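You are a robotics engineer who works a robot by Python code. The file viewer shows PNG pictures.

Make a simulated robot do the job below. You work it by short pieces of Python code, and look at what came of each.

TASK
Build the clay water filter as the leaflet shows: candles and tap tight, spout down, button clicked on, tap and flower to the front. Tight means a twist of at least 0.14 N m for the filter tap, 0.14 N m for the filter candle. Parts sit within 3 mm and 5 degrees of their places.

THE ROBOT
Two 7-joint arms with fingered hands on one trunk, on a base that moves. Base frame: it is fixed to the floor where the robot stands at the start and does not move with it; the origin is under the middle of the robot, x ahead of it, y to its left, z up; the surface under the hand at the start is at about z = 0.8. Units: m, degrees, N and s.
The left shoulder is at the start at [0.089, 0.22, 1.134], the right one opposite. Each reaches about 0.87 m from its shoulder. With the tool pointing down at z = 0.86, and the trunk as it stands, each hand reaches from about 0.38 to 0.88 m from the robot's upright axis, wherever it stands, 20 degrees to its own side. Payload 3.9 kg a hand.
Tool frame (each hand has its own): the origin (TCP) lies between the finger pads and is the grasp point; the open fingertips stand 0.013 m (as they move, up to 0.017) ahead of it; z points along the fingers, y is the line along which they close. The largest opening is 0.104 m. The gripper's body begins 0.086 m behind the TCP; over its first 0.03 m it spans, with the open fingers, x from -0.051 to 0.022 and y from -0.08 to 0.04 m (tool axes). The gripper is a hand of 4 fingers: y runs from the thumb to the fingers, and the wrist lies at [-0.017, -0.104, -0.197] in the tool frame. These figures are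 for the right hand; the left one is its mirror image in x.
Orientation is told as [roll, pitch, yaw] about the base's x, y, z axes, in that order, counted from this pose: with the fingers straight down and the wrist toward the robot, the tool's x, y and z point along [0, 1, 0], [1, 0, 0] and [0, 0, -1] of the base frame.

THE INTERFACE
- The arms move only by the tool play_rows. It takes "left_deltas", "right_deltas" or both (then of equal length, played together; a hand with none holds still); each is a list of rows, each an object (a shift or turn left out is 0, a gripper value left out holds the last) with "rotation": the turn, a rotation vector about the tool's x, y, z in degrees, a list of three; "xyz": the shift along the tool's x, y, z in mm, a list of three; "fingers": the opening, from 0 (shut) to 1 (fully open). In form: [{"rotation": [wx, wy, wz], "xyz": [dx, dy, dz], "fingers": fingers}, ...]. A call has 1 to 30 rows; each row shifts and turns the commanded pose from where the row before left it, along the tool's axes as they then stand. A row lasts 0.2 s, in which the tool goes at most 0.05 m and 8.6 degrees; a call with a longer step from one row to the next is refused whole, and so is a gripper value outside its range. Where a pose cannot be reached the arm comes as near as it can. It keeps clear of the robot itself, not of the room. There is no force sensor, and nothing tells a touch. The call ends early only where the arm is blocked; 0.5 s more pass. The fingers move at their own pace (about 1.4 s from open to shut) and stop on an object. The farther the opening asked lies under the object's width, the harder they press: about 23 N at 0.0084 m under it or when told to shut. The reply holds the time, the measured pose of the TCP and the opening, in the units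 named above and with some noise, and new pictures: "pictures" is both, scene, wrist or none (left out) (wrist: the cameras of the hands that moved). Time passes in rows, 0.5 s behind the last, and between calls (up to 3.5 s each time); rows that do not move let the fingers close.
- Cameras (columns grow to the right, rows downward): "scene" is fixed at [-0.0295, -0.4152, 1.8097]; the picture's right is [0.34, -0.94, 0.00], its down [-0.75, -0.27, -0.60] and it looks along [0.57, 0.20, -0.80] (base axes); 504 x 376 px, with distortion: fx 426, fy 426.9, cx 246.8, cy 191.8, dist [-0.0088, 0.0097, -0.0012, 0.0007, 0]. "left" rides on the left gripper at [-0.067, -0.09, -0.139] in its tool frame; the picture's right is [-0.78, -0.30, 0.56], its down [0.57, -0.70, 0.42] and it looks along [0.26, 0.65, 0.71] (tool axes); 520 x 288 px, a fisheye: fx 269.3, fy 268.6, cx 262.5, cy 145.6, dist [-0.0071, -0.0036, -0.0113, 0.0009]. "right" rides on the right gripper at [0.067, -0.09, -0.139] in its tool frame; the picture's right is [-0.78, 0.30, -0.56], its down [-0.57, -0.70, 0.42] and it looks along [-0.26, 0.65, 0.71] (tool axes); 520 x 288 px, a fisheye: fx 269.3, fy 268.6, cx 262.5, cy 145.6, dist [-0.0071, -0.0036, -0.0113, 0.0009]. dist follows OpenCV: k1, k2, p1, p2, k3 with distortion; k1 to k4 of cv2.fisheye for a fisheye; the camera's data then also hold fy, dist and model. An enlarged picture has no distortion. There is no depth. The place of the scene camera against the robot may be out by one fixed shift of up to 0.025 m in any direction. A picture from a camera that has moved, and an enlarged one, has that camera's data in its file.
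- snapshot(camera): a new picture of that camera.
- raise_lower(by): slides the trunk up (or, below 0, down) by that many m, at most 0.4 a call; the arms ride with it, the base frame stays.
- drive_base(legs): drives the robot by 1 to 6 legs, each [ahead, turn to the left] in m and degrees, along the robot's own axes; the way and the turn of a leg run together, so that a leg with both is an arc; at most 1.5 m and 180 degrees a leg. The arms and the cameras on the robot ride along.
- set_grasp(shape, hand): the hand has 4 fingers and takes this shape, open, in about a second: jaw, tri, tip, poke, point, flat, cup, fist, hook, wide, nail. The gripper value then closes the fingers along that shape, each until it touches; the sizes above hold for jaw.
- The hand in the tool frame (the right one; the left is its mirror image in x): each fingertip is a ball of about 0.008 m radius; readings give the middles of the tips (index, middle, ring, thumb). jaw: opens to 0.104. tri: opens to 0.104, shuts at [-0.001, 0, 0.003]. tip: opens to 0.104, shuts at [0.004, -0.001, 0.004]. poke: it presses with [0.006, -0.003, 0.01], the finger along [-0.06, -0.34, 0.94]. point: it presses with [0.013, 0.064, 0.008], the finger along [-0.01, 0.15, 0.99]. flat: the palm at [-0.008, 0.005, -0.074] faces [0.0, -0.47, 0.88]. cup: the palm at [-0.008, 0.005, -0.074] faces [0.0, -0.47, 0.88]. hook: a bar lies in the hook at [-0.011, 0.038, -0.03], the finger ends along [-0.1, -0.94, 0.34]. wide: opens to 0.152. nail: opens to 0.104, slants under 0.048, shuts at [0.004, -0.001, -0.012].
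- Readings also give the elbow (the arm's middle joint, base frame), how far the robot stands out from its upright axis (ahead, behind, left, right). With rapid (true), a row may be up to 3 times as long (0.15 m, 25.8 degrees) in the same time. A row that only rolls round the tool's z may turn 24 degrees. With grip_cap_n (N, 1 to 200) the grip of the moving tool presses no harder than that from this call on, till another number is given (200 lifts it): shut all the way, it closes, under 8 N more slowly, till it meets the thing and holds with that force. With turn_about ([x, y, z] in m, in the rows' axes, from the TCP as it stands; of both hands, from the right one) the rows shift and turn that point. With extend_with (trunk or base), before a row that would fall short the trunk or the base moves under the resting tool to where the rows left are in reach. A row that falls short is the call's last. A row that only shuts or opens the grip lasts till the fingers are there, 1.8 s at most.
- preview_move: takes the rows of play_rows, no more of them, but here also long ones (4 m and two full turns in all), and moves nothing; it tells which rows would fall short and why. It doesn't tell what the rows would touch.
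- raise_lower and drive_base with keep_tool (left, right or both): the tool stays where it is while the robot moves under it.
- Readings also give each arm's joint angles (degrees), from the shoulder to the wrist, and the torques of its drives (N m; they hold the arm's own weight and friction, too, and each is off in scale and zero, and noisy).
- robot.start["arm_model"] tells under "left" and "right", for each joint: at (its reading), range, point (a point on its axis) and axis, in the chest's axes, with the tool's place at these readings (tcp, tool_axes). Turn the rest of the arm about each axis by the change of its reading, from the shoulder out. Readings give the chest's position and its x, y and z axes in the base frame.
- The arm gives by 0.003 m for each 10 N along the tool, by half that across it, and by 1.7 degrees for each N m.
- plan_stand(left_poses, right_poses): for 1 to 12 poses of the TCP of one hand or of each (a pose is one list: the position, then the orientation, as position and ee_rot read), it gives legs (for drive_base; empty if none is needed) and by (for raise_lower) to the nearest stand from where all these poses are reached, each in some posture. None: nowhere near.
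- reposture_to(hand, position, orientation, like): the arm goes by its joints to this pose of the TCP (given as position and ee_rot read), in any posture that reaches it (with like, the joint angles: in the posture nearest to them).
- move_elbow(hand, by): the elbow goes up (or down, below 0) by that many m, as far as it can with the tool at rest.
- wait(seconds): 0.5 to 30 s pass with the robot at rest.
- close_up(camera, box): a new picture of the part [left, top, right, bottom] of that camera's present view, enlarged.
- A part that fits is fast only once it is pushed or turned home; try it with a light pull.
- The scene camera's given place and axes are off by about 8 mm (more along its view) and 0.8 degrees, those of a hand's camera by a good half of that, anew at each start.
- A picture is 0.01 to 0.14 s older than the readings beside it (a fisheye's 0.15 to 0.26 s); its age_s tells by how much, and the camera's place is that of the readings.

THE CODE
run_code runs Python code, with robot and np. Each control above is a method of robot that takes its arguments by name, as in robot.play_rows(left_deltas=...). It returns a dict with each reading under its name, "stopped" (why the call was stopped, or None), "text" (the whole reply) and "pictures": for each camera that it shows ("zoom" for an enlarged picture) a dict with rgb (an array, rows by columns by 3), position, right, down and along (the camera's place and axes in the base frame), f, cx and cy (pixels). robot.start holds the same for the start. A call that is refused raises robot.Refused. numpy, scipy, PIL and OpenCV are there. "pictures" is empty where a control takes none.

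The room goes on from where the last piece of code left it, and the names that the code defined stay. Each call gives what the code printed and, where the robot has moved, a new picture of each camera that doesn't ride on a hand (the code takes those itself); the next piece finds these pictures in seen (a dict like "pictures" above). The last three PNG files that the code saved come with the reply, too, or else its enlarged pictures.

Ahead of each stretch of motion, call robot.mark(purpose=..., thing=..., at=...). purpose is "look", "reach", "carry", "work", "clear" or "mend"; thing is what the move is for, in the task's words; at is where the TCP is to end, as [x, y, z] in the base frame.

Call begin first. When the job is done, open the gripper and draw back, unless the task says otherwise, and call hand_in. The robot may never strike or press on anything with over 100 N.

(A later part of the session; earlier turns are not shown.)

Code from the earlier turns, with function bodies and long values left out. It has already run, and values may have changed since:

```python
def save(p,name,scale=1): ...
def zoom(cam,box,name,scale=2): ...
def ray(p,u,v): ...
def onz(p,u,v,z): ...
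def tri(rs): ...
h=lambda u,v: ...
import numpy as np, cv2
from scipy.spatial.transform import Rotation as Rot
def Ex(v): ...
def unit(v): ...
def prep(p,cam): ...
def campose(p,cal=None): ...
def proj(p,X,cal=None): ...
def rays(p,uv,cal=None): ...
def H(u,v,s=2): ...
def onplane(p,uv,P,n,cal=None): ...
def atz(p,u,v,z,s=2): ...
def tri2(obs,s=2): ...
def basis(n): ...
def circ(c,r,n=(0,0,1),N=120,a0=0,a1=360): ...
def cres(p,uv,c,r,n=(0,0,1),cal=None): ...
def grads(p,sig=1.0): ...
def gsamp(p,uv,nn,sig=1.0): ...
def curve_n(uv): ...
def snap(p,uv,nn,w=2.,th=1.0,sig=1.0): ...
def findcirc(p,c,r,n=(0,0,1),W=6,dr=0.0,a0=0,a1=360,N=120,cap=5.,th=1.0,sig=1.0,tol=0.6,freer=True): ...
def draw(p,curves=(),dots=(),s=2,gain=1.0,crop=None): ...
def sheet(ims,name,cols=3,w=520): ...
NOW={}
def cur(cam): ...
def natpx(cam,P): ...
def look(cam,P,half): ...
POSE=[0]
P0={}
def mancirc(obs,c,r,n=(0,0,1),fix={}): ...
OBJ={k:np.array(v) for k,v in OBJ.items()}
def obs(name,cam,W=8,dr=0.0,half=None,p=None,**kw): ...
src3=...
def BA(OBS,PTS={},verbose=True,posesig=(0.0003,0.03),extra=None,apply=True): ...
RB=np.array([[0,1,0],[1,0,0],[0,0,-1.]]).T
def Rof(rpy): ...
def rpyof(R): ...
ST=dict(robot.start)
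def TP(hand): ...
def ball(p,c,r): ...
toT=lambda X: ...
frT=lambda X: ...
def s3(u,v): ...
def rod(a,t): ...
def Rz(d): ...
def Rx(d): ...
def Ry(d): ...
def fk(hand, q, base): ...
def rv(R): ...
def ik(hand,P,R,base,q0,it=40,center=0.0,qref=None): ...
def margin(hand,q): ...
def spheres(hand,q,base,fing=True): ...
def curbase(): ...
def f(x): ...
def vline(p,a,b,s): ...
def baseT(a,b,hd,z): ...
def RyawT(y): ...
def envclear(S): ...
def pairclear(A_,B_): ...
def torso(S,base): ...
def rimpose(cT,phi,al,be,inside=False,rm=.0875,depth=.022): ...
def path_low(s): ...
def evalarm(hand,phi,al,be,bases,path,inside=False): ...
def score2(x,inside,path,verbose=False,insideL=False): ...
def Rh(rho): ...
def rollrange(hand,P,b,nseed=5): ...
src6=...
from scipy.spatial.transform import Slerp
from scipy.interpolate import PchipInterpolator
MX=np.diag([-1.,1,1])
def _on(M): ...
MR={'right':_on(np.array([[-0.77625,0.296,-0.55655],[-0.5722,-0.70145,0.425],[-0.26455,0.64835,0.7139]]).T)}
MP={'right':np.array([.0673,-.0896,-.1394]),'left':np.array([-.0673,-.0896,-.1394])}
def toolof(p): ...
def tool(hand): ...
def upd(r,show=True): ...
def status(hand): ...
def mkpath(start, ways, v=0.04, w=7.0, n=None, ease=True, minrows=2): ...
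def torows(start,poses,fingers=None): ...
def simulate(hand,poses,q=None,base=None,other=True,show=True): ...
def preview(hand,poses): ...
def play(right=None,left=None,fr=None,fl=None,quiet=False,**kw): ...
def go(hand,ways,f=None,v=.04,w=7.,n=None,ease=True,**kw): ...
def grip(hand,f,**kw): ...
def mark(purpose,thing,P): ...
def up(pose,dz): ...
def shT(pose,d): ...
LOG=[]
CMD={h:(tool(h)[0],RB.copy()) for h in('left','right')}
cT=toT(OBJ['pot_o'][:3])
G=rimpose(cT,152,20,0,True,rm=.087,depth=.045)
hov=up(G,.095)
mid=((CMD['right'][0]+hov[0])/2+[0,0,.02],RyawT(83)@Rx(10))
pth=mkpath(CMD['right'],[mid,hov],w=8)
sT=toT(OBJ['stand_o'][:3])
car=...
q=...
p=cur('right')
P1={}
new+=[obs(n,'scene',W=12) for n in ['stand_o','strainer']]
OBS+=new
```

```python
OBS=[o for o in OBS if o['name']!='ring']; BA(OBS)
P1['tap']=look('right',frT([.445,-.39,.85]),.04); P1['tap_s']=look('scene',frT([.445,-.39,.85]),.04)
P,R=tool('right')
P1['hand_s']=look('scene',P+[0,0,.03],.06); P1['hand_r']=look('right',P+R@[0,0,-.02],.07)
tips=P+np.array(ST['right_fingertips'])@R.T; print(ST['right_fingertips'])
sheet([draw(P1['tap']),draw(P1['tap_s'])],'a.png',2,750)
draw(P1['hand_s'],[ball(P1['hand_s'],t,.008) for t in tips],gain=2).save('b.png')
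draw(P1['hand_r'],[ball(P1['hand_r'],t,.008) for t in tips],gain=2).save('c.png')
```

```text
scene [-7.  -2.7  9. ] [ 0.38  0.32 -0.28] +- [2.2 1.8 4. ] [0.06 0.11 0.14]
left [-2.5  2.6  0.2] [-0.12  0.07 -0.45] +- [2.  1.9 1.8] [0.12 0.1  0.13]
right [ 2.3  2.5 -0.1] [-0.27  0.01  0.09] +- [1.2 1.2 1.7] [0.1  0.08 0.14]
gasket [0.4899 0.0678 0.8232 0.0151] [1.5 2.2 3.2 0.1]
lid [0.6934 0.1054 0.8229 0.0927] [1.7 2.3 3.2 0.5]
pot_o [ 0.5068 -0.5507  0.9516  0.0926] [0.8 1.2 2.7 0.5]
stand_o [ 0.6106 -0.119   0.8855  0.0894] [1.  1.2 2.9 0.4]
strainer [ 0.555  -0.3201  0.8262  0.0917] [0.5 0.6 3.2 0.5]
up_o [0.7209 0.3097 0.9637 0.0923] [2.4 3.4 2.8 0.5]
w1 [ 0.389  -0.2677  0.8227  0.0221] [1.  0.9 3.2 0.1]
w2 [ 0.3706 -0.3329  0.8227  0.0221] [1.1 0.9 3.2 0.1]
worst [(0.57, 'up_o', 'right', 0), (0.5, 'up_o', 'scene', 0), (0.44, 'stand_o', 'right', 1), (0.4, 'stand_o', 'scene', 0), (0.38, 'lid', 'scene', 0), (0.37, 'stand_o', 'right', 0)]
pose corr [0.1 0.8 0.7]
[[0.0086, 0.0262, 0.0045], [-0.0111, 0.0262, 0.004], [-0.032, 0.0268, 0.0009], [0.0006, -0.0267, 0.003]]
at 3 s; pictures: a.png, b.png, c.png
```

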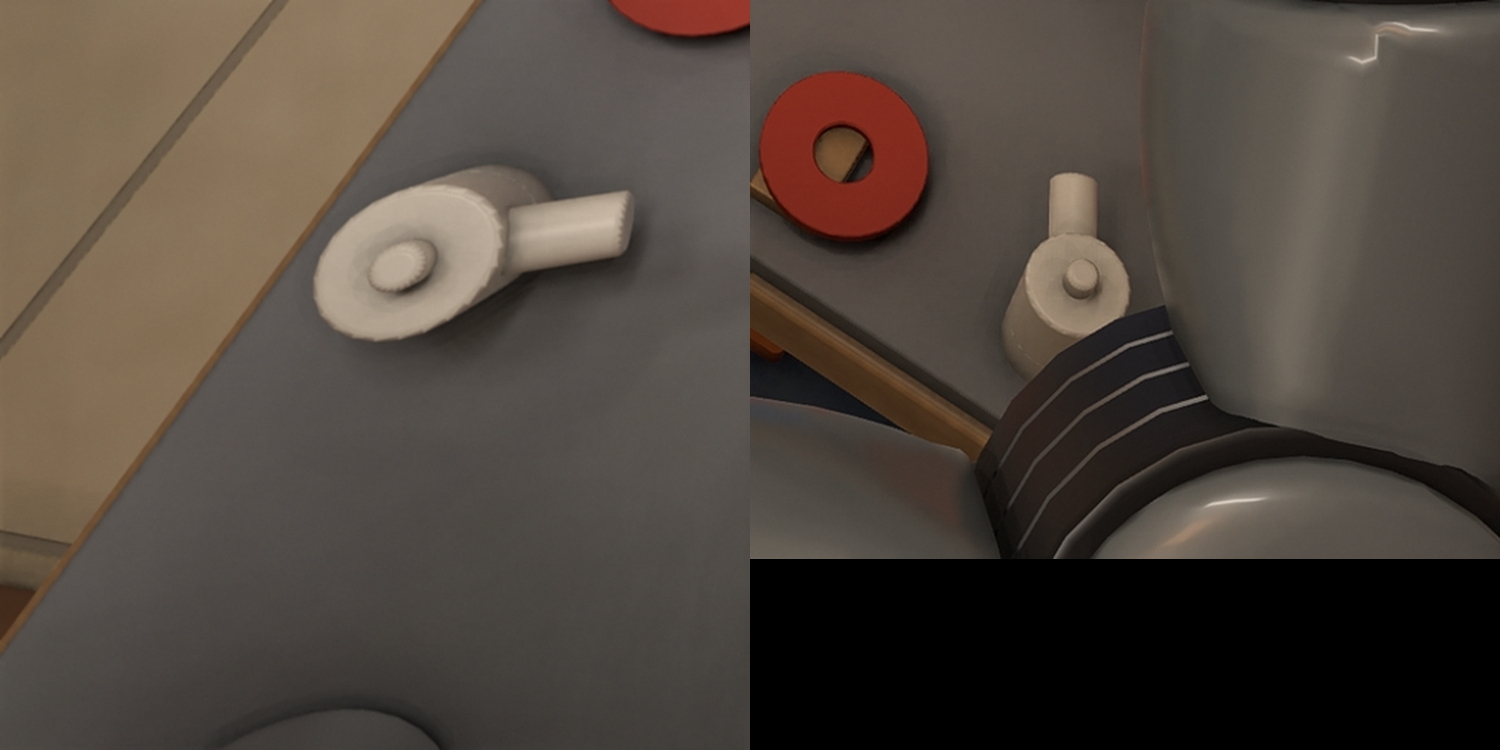

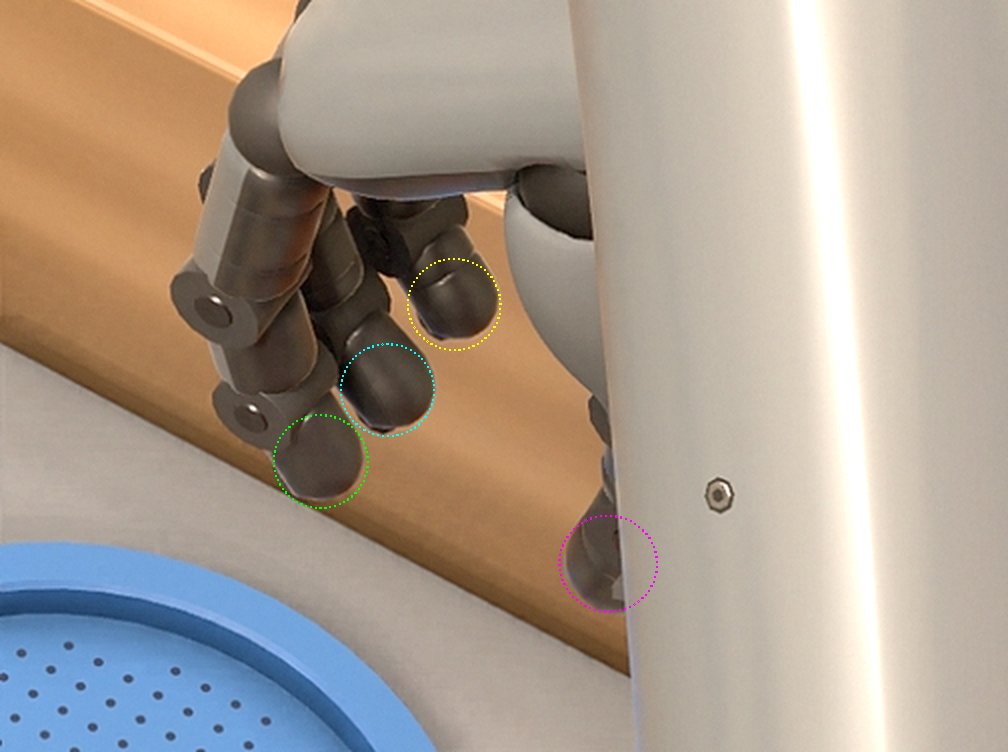

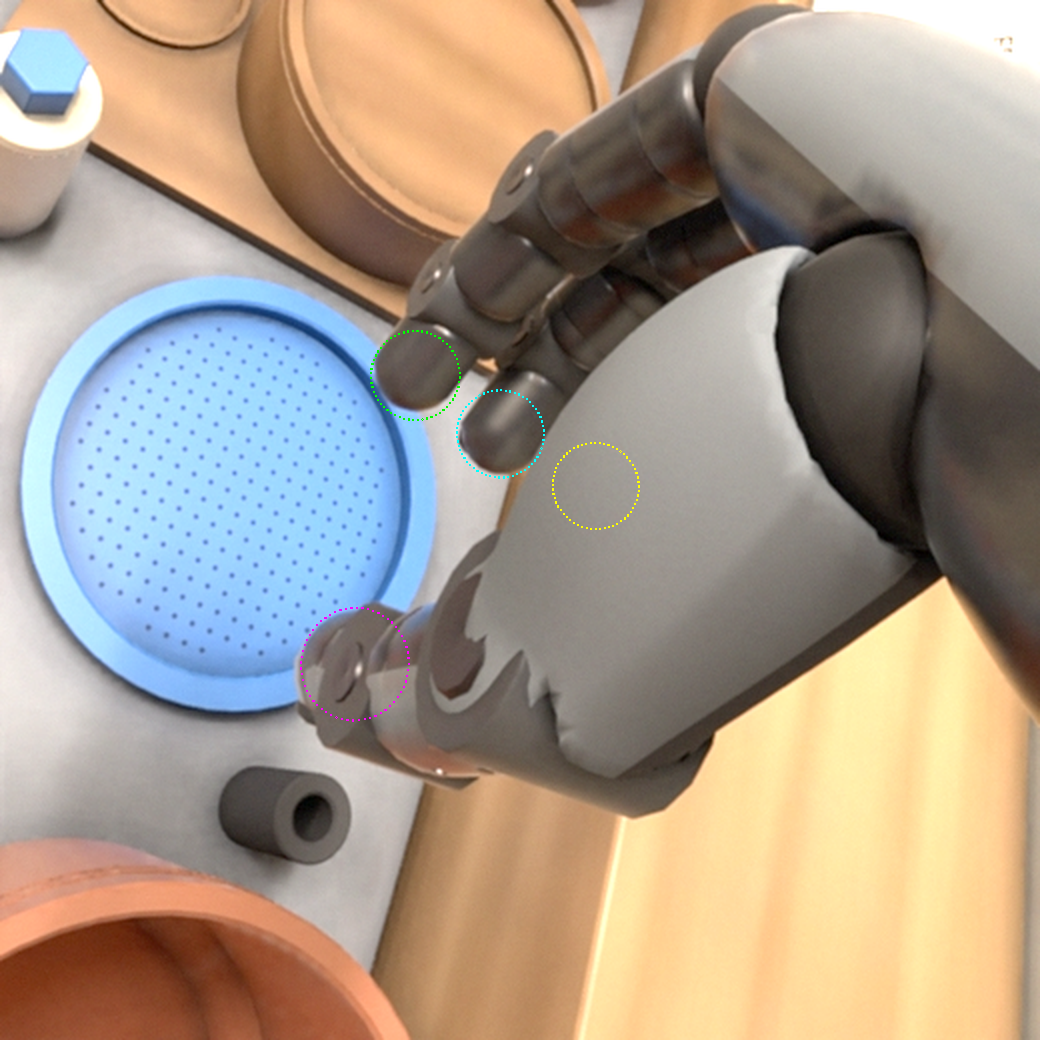

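```python
P,R=tool('right'); hs,hr=P1['hand_s'],P1['hand_r']
tl=lambda X:(X-P)@R
for n,o in {'DIP':[(hs,253,417),(hr,430,280)],'PIP':[(hs,212,311),(hr,519,178)],'MCP':[(hs,268,115),(hr,750,62)]}.items():
    X,e=tri2(o); print(n,tl(X),e)
for xx in (.009,.012,.015):
    for n,uv in {'thumb IP':(345,668),'thumb MCP':(455,645)}.items(): print(xx,n,tl(onplane(hr,H(*uv),P+R[:,0]*xx,R[:,0])))
for uv in [(560,410),(620,335),(700,280),(790,247),(500,535)]: print('thenar edge',[tl(onplane(hr,H(*uv),P+R[:,0]*xx,R[:,0])) for xx in (0,.005)])
for uv in [(520,165),(505,210),(530,305),(600,390),(590,410),(603,470),(562,550),(330,188),(420,197),(510,185)]: print('scene edge',uv,tl(onplane(hs,H(*uv),P+R[:,0]*.004,R[:,0])))
OBJ['tap_top']=np.r_[tri2([(P1['tap'],409*1040/750,263*1040/750),(P1['tap_s'],(1078-750)*1008/750,285*1008/750)])[0],.013]
print(toT(OBJ['tap_top'][:3]))
```

```text
DIP [ 0.0186  0.0326 -0.0114] [0.4, 0.4]
PIP [ 0.0201  0.0391 -0.0354] [0.3, 0.3]
MCP [ 0.0141  0.0312 -0.0797] [1.2, 1.2]
0.009 thumb IP [ 0.009  -0.0353 -0.0133]
0.009 thumb MCP [ 0.009  -0.038  -0.0398]
0.012 thumb IP [ 0.012  -0.0383 -0.0202]
0.012 thumb MCP [ 0.012  -0.0409 -0.0453]
0.015 thumb IP [ 0.015  -0.0413 -0.0271]
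0.015 thumb MCP [ 0.015  -0.0438 -0.0507]
thenar edge [array([ 0.    ,  0.0065, -0.0327]), array([ 0.005 , -0.0011, -0.041 ])]
thenar edge [array([-0.    ,  0.0158, -0.043 ]), array([ 0.005 ,  0.0075, -0.0505])]
thenar edge [array([-0.    ,  0.0173, -0.0584]), array([ 0.005 ,  0.0089, -0.0647])]
thenar edge [array([-0.    ,  0.0129, -0.0741]), array([ 0.005 ,  0.0048, -0.0792])]
thenar edge [array([-0.    , -0.0132, -0.0264]), array([ 0.005 , -0.0193, -0.0353])]
scene edge (520, 165) [ 0.004  -0.0106 -0.0854]
scene edge (505, 210) [ 0.004  -0.0079 -0.0737]
scene edge (530, 305) [ 0.004  -0.0128 -0.0548]
scene edge (600, 390) [ 0.004  -0.0263 -0.0431]
scene edge (590, 410) [ 0.004  -0.0245 -0.0371]
scene edge (603, 470) [ 0.004  -0.0273 -0.0243]
scene edge (562, 550) [ 0.004  -0.0198  0.0009]
scene edge (330, 188) [ 0.004   0.0261 -0.059 ]
scene edge (420, 197) [ 0.004   0.0084 -0.0672]
scene edge (510, 185) [ 0.004  -0.0088 -0.0799]
[ 0.4349 -0.3814  0.8549]
at 3 s; pictures: none, as the robot has not moved
```

```python
cT=toT(OBJ['pot_o'][:3]); print(cT)
G=rimpose(cT,152,19,0,True,rm=.0883,depth=.047)
hov=up(G,.085)
go('right',[hov],w=8)
save(cur('right'),'a.png',2)
OBJ['w3']=np.r_[frT([.44,-.31,.8227]),.022]
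P2={}
P2['pot']=look('right',OBJ['pot_o'][:3],.14)
P2['w']=look('right',OBJ['w2'][:3],.14)
allc=lambda:[circ(OBJ[k][:3],OBJ[k][3]) for k in OBJ]
draw(P2['pot'],allc()).save('b.png');draw(P2['w'],allc()).save('c.png')
```

```text
[ 0.6271 -0.4084  0.9516]
right t 5.3 T [ 0.5494 -0.3679  0.9906] err(mm,T) [ 0.2 -0.9  1. ] rot(T) [ 0.4  -0.02  0.1 ] open 0.0362 
   q [25.6, 98.6, -15.5, 99.5, 116.9, -106.7, -119.8] tau [9.11, 13.0, 8.33, -1.96, -0.43, -0.3, 0.1] elbow [ 0.25 -0.46  1.18] chest 1.122
at 5 s; pictures: scene, a.png, b.png, c.png
```

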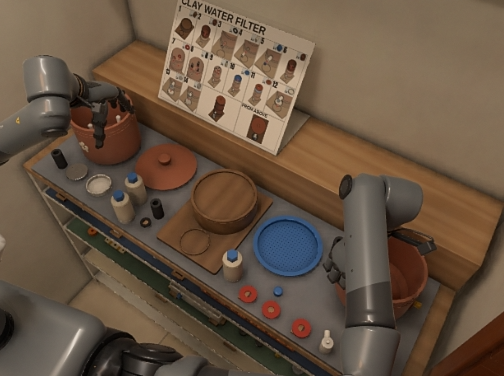

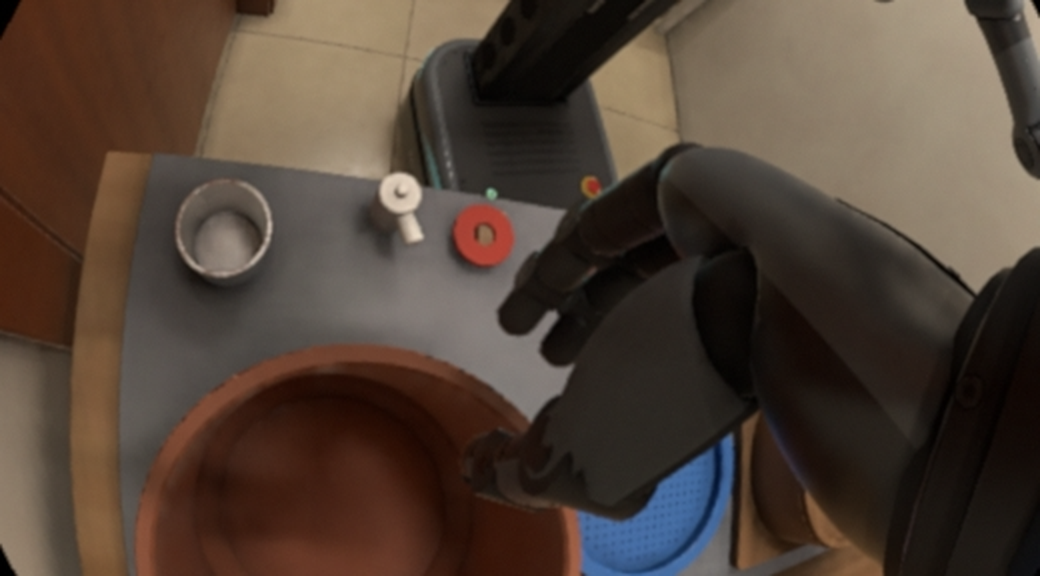

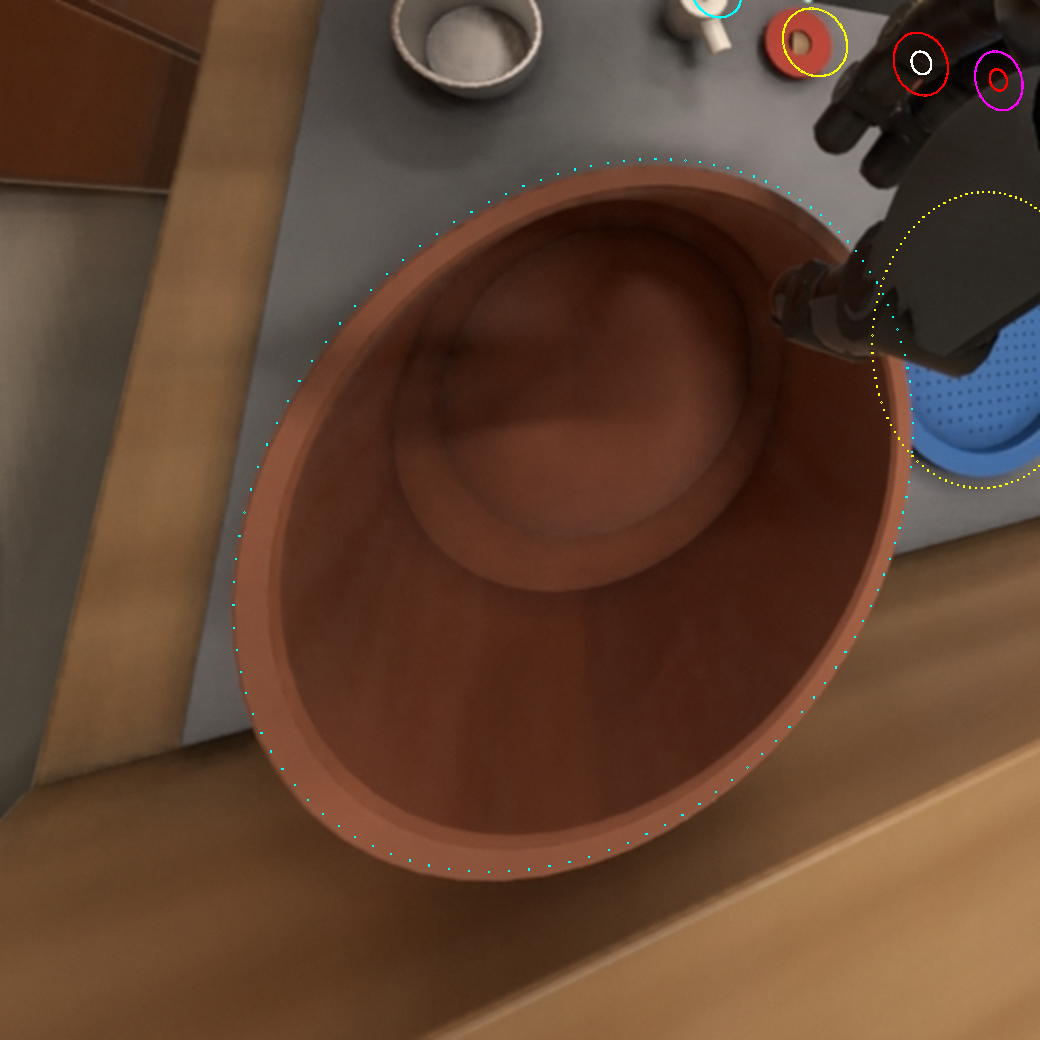

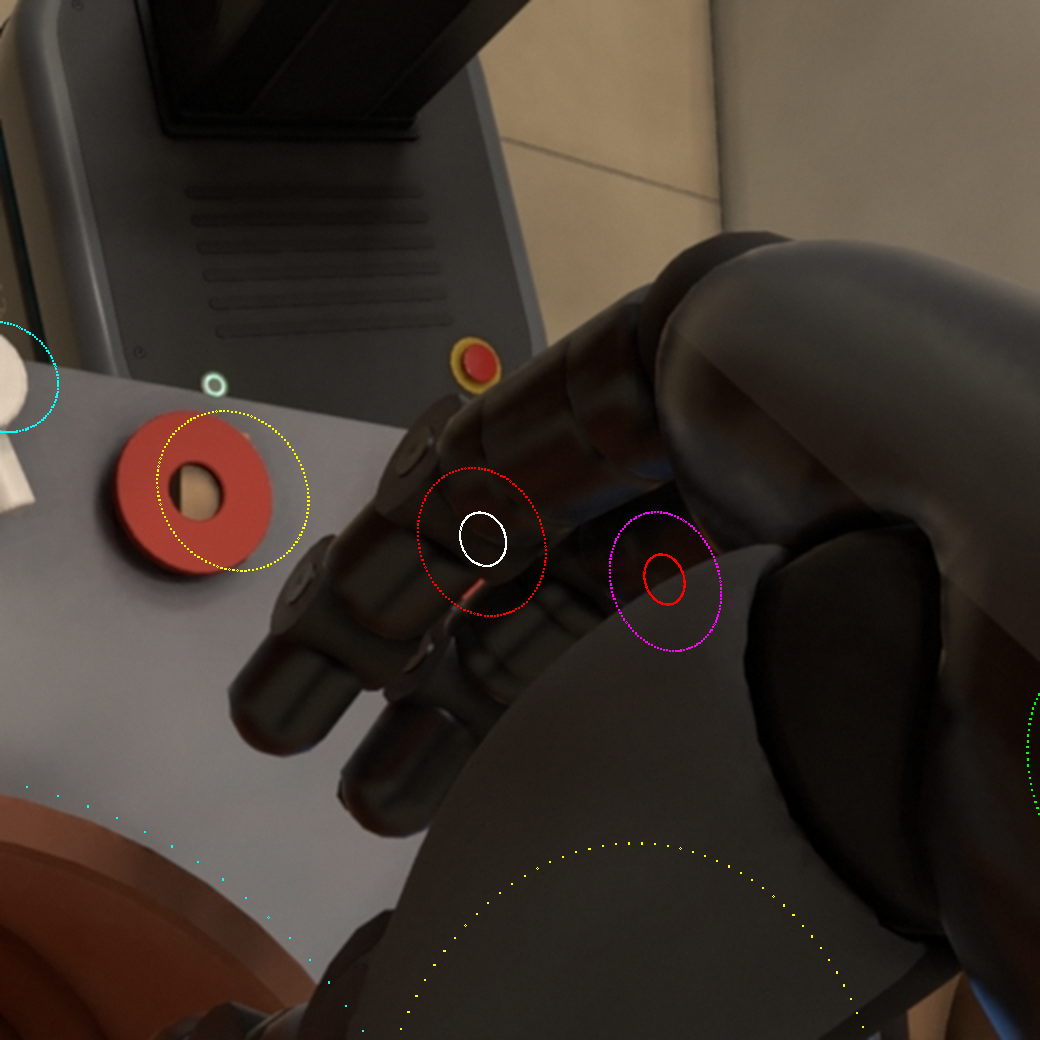

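```python
OBJ['w3'][:3]=frT([.441,-.319,.8227])
new=[obs('pot_o','right',p=P2['pot'],W=8,tol=.8),obs('w3','right',W=14,half=.05),obs('w3','scene',W=14),obs('w3','right',p=P0['r_wide'],W=6),obs('strainer','right',p=P2['pot'],W=8)]
P0['r_wide']['pose']=0
P2['tap']=look('right',frT([.435,-.385,.85]),.045); P2['cup']=look('right',frT([.465,-.495,.86]),.055); P2['tap_s']=look('scene',frT([.435,-.385,.85]),.04)
sheet([draw(o['p'],dots=[o['uv']],s=1.5) for o in new],'a.png',3,500)
sheet([draw(P2['tap'],gain=1.2),draw(P2['cup'],gain=1.2)],'b.png',2,1040//2*2)
draw(P2['tap_s'],gain=1.2).save('c.png')
OBS+=new[:4]; BA(OBS)
```

```text
pot_o right [ 0.5084 -0.5514  0.9516] 0.0924 113 0.26 f 294.3
w3 right [ 0.3493 -0.4201  0.8227] 0.022 112 0.26 f 1874.5
w3 scene [ 0.352  -0.4134  0.8227] 0.0221 111 0.14 f 2538.3
w3 right [ 0.3522 -0.4134  0.8227] 0.0221 115 0.16 f 365.0
strainer right [ 0.5462 -0.3182  0.8262] 0.0937 26 0.16 f 294.3
scene [-7.  -4.3  6.3] [ 0.23  0.33 -0.31] +- [2.  1.5 2.9] [0.06 0.11 0.14]
left [-3.   3.5  1.7] [-0.2   0.16 -0.48] +- [1.7 1.4 1.8] [0.12 0.1  0.13]
right [1.9 2.5 0.6] [-0.43  0.02  0.05] +- [1.  1.1 1.7] [0.1  0.08 0.13]
gasket [0.4897 0.0687 0.8197 0.0152] [1.5 1.3 2.4 0.1]
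lid [0.6943 0.1066 0.8188 0.0931] [1.7 1.5 2.4 0.3]
pot_o [ 0.5076 -0.5525  0.9492  0.0928] [0.6 0.8 2.2 0.3]
stand_o [ 0.6111 -0.1189  0.8824  0.0897] [1.  0.8 2.3 0.3]
strainer [ 0.5552 -0.3209  0.8231  0.0921] [0.5 0.5 2.3 0.3]
up_o [0.7224 0.3123 0.9597 0.0927] [2.3 2.2 2.3 0.3]
w1 [ 0.3885 -0.2684  0.8198  0.0222] [0.7 0.8 2.3 0.1]
w2 [ 0.37   -0.3339  0.82    0.0222] [0.7 0.8 2.3 0.1]
w3 [ 0.3512 -0.4149  0.8199  0.0222] [0.7 0.9 2.3 0.1]
worst [(0.75, 'pot_o', 'right', 2), (0.72, 'pot_o', 'right', 0), (0.63, 'pot_o', 'scene', 0), (0.61, 'w3', 'right', 2), (0.56, 'up_o', 'scene', 0), (0.49, 'stand_o', 'right', 1)]
pose corr [ 0.1  1.1  2.3 53.3]
at 5 s; pictures: a.png, c.png
```

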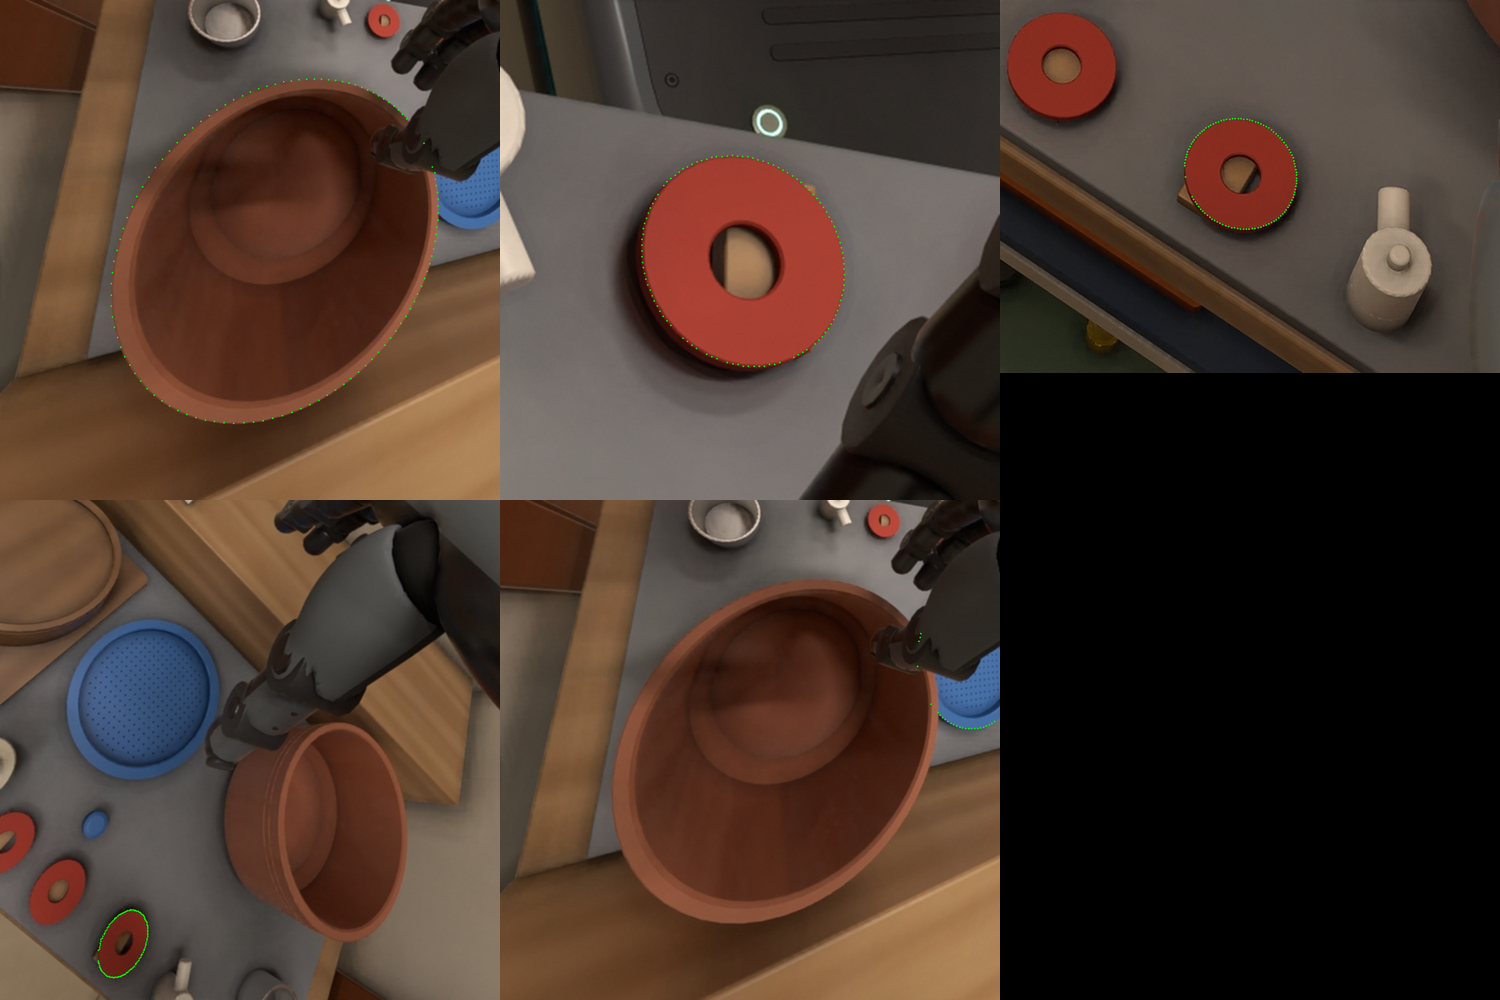

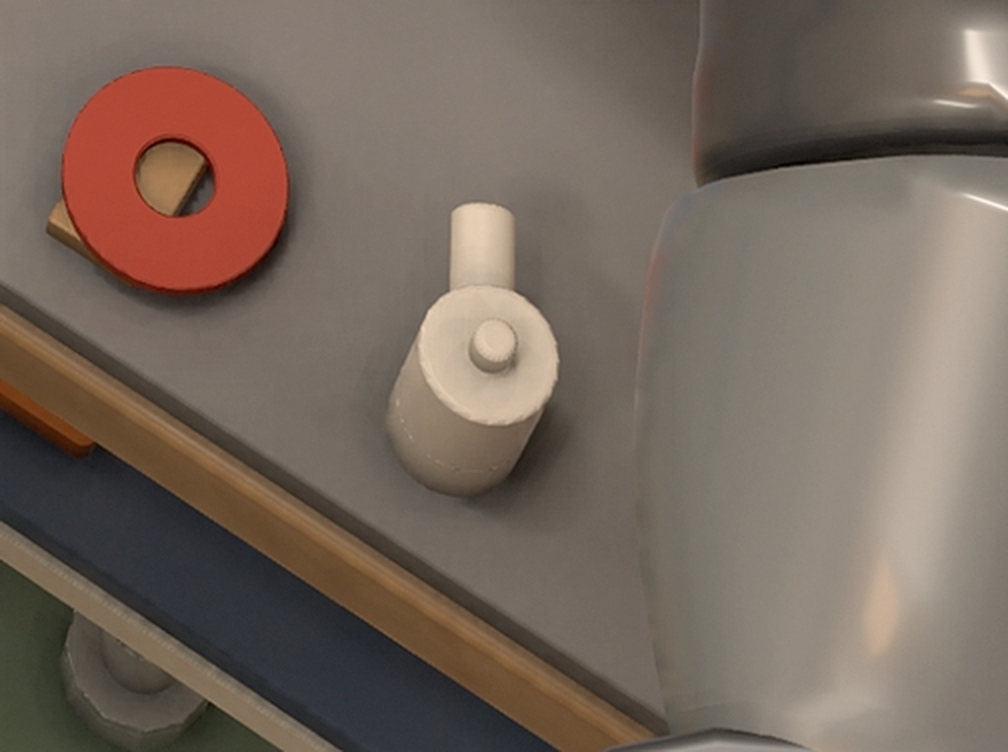

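```python
pa=P2['pot']; print(pa['p0'],pa['age_s'],new[1]['p']['p0'],new[1]['p']['age_s'])
r=robot.wait(seconds=0.5); upd(r); status('right')
print(cur('right')['p0'],cur('right')['age_s'])
o=obs('w3','right',W=14,half=.05)
P2['pot2']=look('right',OBJ['pot_o'][:3],.14)
o2=obs('pot_o','right',p=P2['pot2'],W=8,tol=.8)
print(np.degrees(rv(P2['pot2']['R0']@pa['R0'].T)))
```

```text
[ 0.4251 -0.5696  1.151 ] 0.23 [ 0.4251 -0.5696  1.151 ] 0.23
right t 5.8 T [ 0.5496 -0.3675  0.9907] err(mm,T) [ 0.4 -0.5  1.2] rot(T) [ 0.37  0.01 -0.03] open 0.0362 
   q [25.7, 98.6, -15.5, 99.5, 116.9, -106.8, -119.5] tau [9.39, 12.07, 7.82, -2.23, -0.42, -0.4, 0.14] elbow [ 0.25 -0.46  1.18] chest 1.122
[ 0.4253 -0.5691  1.1512] 0.239
w3 right [ 0.3542 -0.4128  0.8199] 0.0221 50 0.25 f 1887.9
pot_o right [ 0.5101 -0.5503  0.9492] 0.0943 115 0.29 f 292.9
[-0.0229  0.0366 -0.1281]
at 6 s; pictures: scene, 101_zoom.png, 102_zoom.png
```

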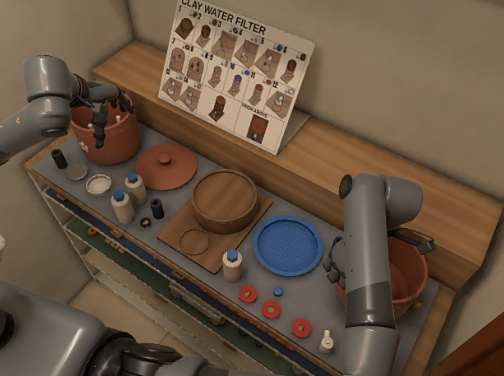

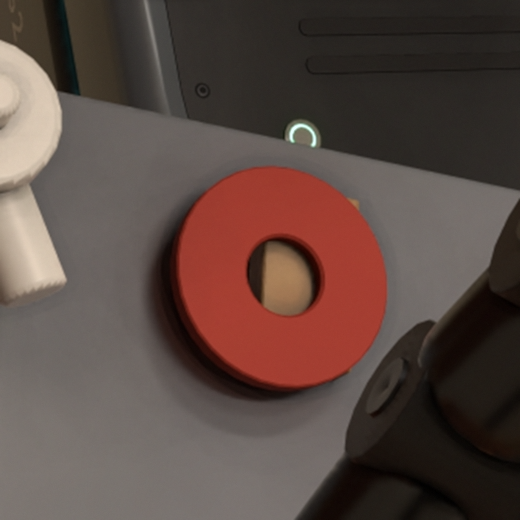

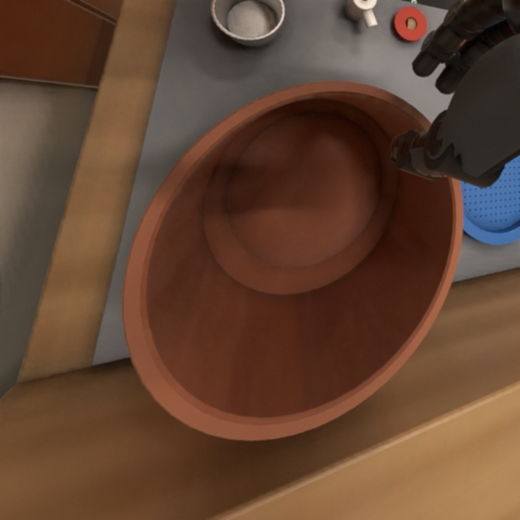

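```python
src3=src3.replace("cal[q[0]]+x[a+6*i:a+6*i+6]*psig}","cal[q[0]]+x[a+6*i:a+6*i+6]*psig*LOOSE.get(q,1)}")
open('vis3.py','w').write(src3); exec(src3)
LOOSE={('right',1):40,('right',2):40}
src6=src6.replace("def play(right=None,left=None,fr=None,fl=None,quiet=False,**kw):","def play(right=None,left=None,fr=None,fl=None,quiet=False,settle=2,**kw):").replace("N=max(len(p) for p,f in D.values()); rows={}","N=max(len(p) for p,f in D.values())+settle; rows={}")
open('mot.py','w').write(src6); exec(src6)
o=obs('w3','right',W=26,half=.06)
OBJ['tap_top']=np.r_[frT([.435,-.386,.862]),.013]
P2['tap']=look('right',frT([.435,-.385,.85]),.045); P2['cup']=look('right',frT([.465,-.495,.86]),.06)
OBS+=[o,o2]; BA(OBS)
draw(P2['tap'],gain=1.1).save('a.png'); draw(P2['cup'],gain=1.2).save('b.png'); draw(o['p'],dots=[o['uv']]).save('c.png')
```

```text
w3 right [ 0.3533 -0.411   0.8199] 0.0223 114 0.26 f 1566.3
scene [-5.3 -4.3 15.3] [ 0.37  0.29 -0.29] +- [2.  1.5 2.6] [0.05 0.11 0.14]
left [-0.4 -0.1 -0.4] [-0.14  0.05 -0.46] +- [1.7 1.3 1.9] [0.12 0.1  0.13]
right [3.7 2.3 1.2] [-0.28 -0.05  0.08] +- [1.1 1.  1.7] [0.1  0.09 0.13]
gasket [0.4904 0.0642 0.8276 0.015 ] [1.5 1.3 2.4 0.1]
lid [0.6919 0.1016 0.8274 0.0919] [1.8 1.4 2.4 0.3]
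pot_o [ 0.5076 -0.549   0.9544  0.0918] [0.6 0.5 2.2 0.3]
stand_o [ 0.6101 -0.1209  0.8893  0.0886] [1.  0.8 2.3 0.2]
strainer [ 0.555  -0.3202  0.8305  0.0909] [0.6 0.4 2.3 0.3]
up_o [0.7194 0.3042 0.9668 0.0915] [2.4 2.1 2.3 0.3]
w1 [ 0.3905 -0.2684  0.827   0.0219] [0.7 0.7 2.3 0.1]
w2 [ 0.3723 -0.3331  0.827   0.0219] [0.6 0.6 2.3 0.1]
w3 [ 0.3539 -0.4127  0.8269  0.0219] [0.6 0.7 2.3 0.1]
worst [(0.58, 'up_o', 'right', 0), (0.49, 'up_o', 'scene', 0), (0.41, 'stand_o', 'scene', 0), (0.41, 'stand_o', 'right', 1), (0.39, 'pot_o', 'right', 3), (0.38, 'stand_o', 'right', 0)]
pose corr [0.1 0.5 0.1 1.7 0.5]
at 6 s; pictures: a.png, b.png, c.png
```

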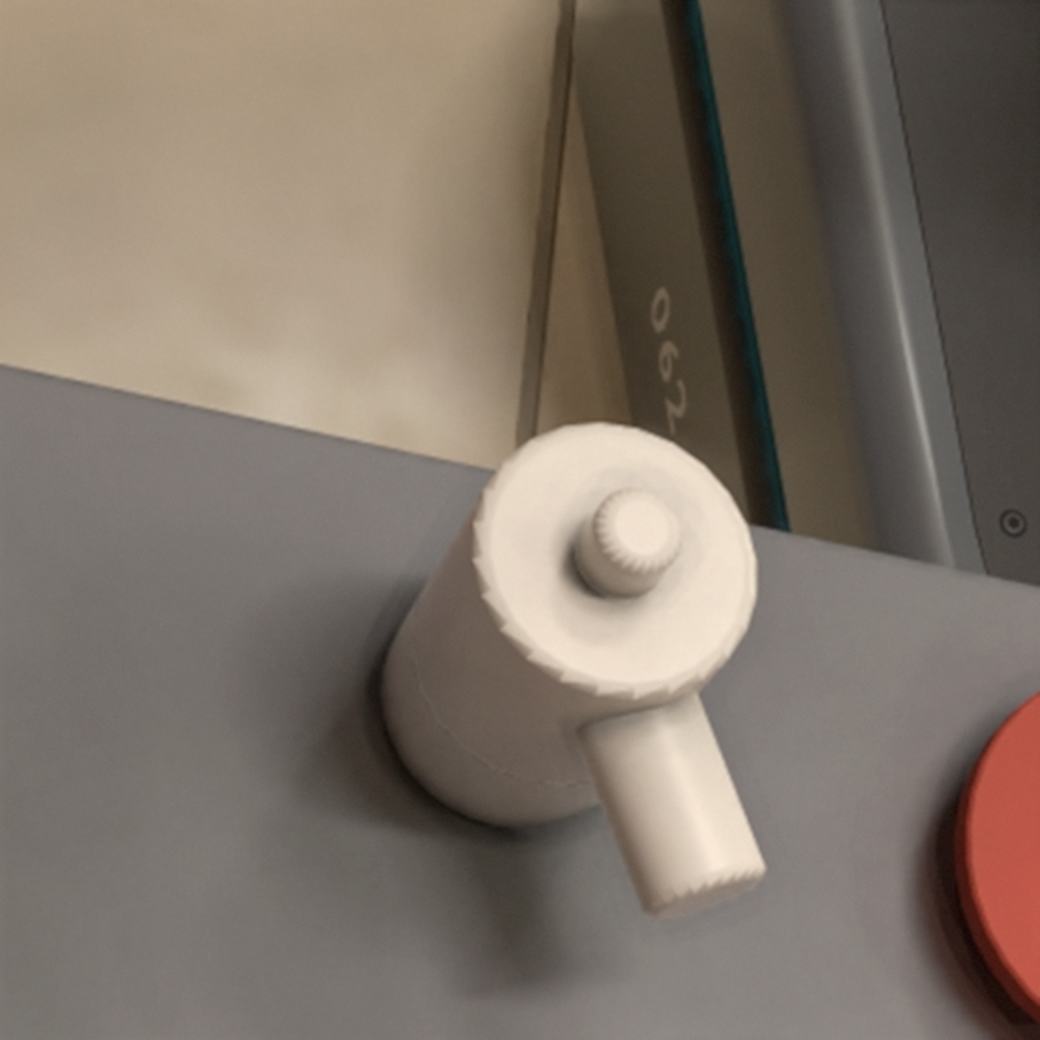

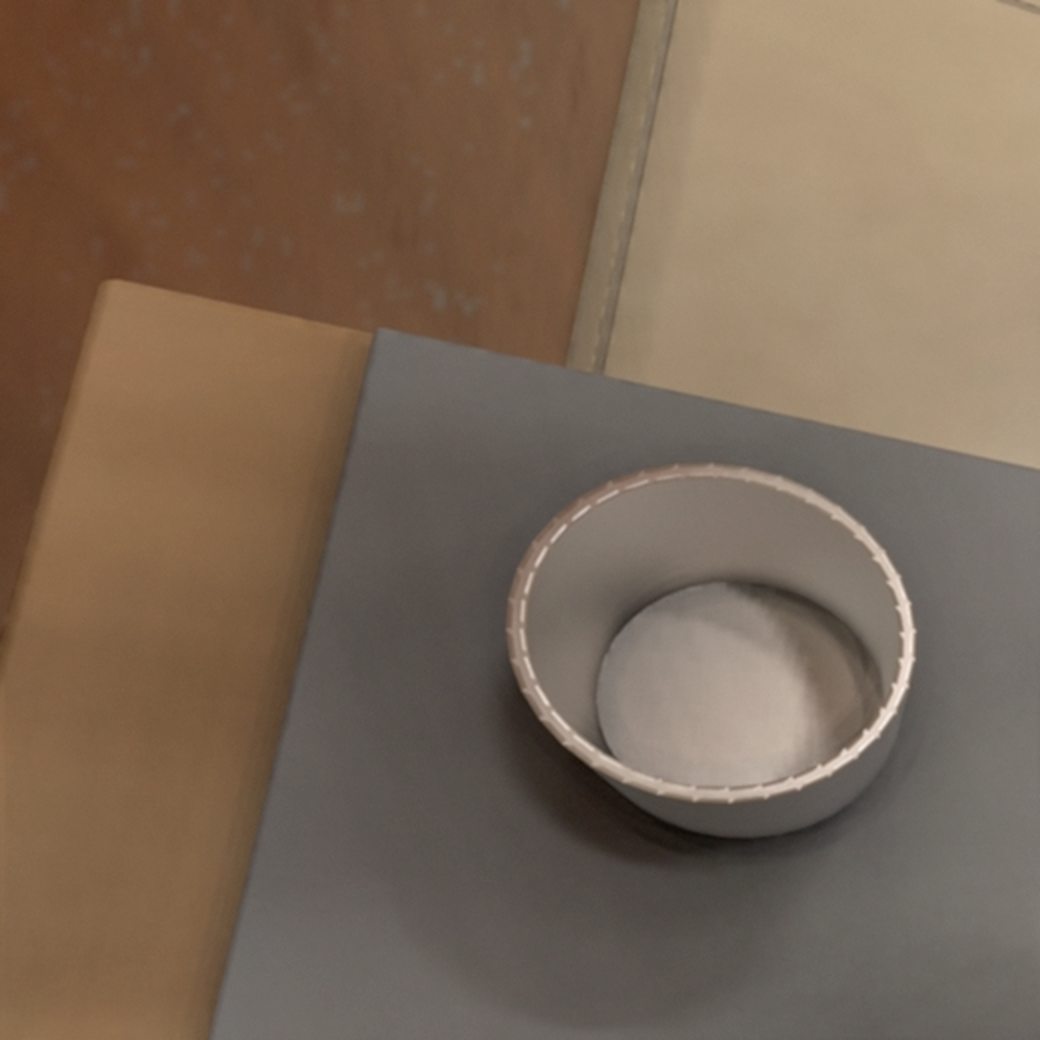

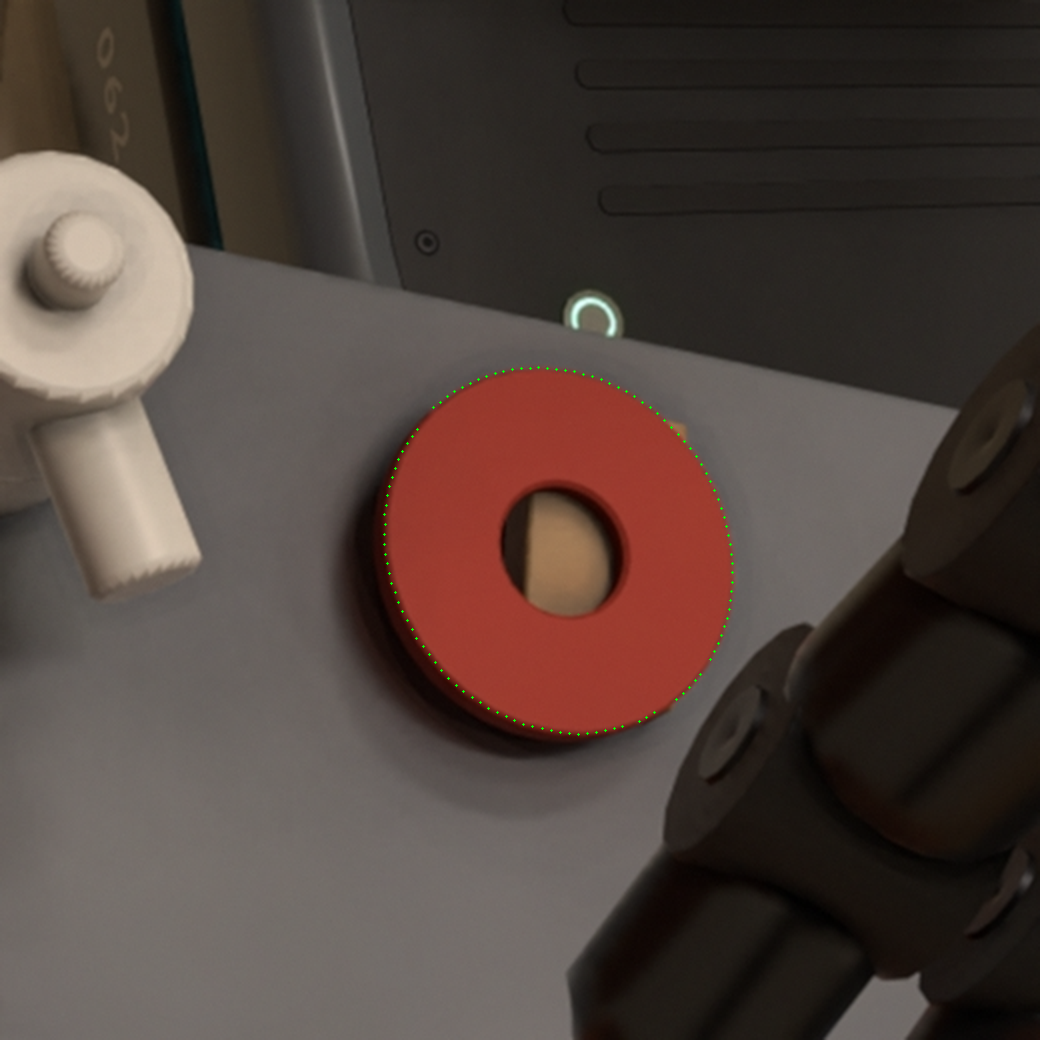

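```python
def tipsw(hand,nom=None):
    P,R=tool(hand); return P+np.array(ST[hand+'_fingertips'] if nom is None else nom)@R.T
nomL=np.array([[-.012,.059,.003],[.011,.06,.004],[.035,.06,0],[0,-.06,.001]])
nomR=np.array([[.0088,.0262,.004],[-.011,.0265,.004],[-.032,.0265,.0],[0,-.0267,.003]])
print(ST['right_fingertips'])
TL=tipsw('left',nomL); TR=tipsw('right',nomR)
F={'ll':look('left',TL[:2].mean(0),.03),'ls':look('scene',TL.mean(0),.05),'rr':look('right',TR[:2].mean(0),.03),'rs':look('scene',TR.mean(0),.04)}
sheet([draw(F['ll'],[ball(F['ll'],t,.008) for t in TL],gain=2),draw(F['rr'],[ball(F['rr'],t,.008) for t in TR],gain=2.5)],'a.png',2,780)
draw(F['ls'],[ball(F['ls'],t,.008) for t in TL],gain=2).save('b.png');draw(F['rs'],[ball(F['rs'],t,.008) for t in TR],gain=2).save('c.png')
```

```text
[[0.0086, 0.0262, 0.0045], [-0.0111, 0.0262, 0.004], [-0.032, 0.0268, 0.0009], [0.0006, -0.0267, 0.003]]
at 6 s; pictures: a.png, b.png, c.png
```

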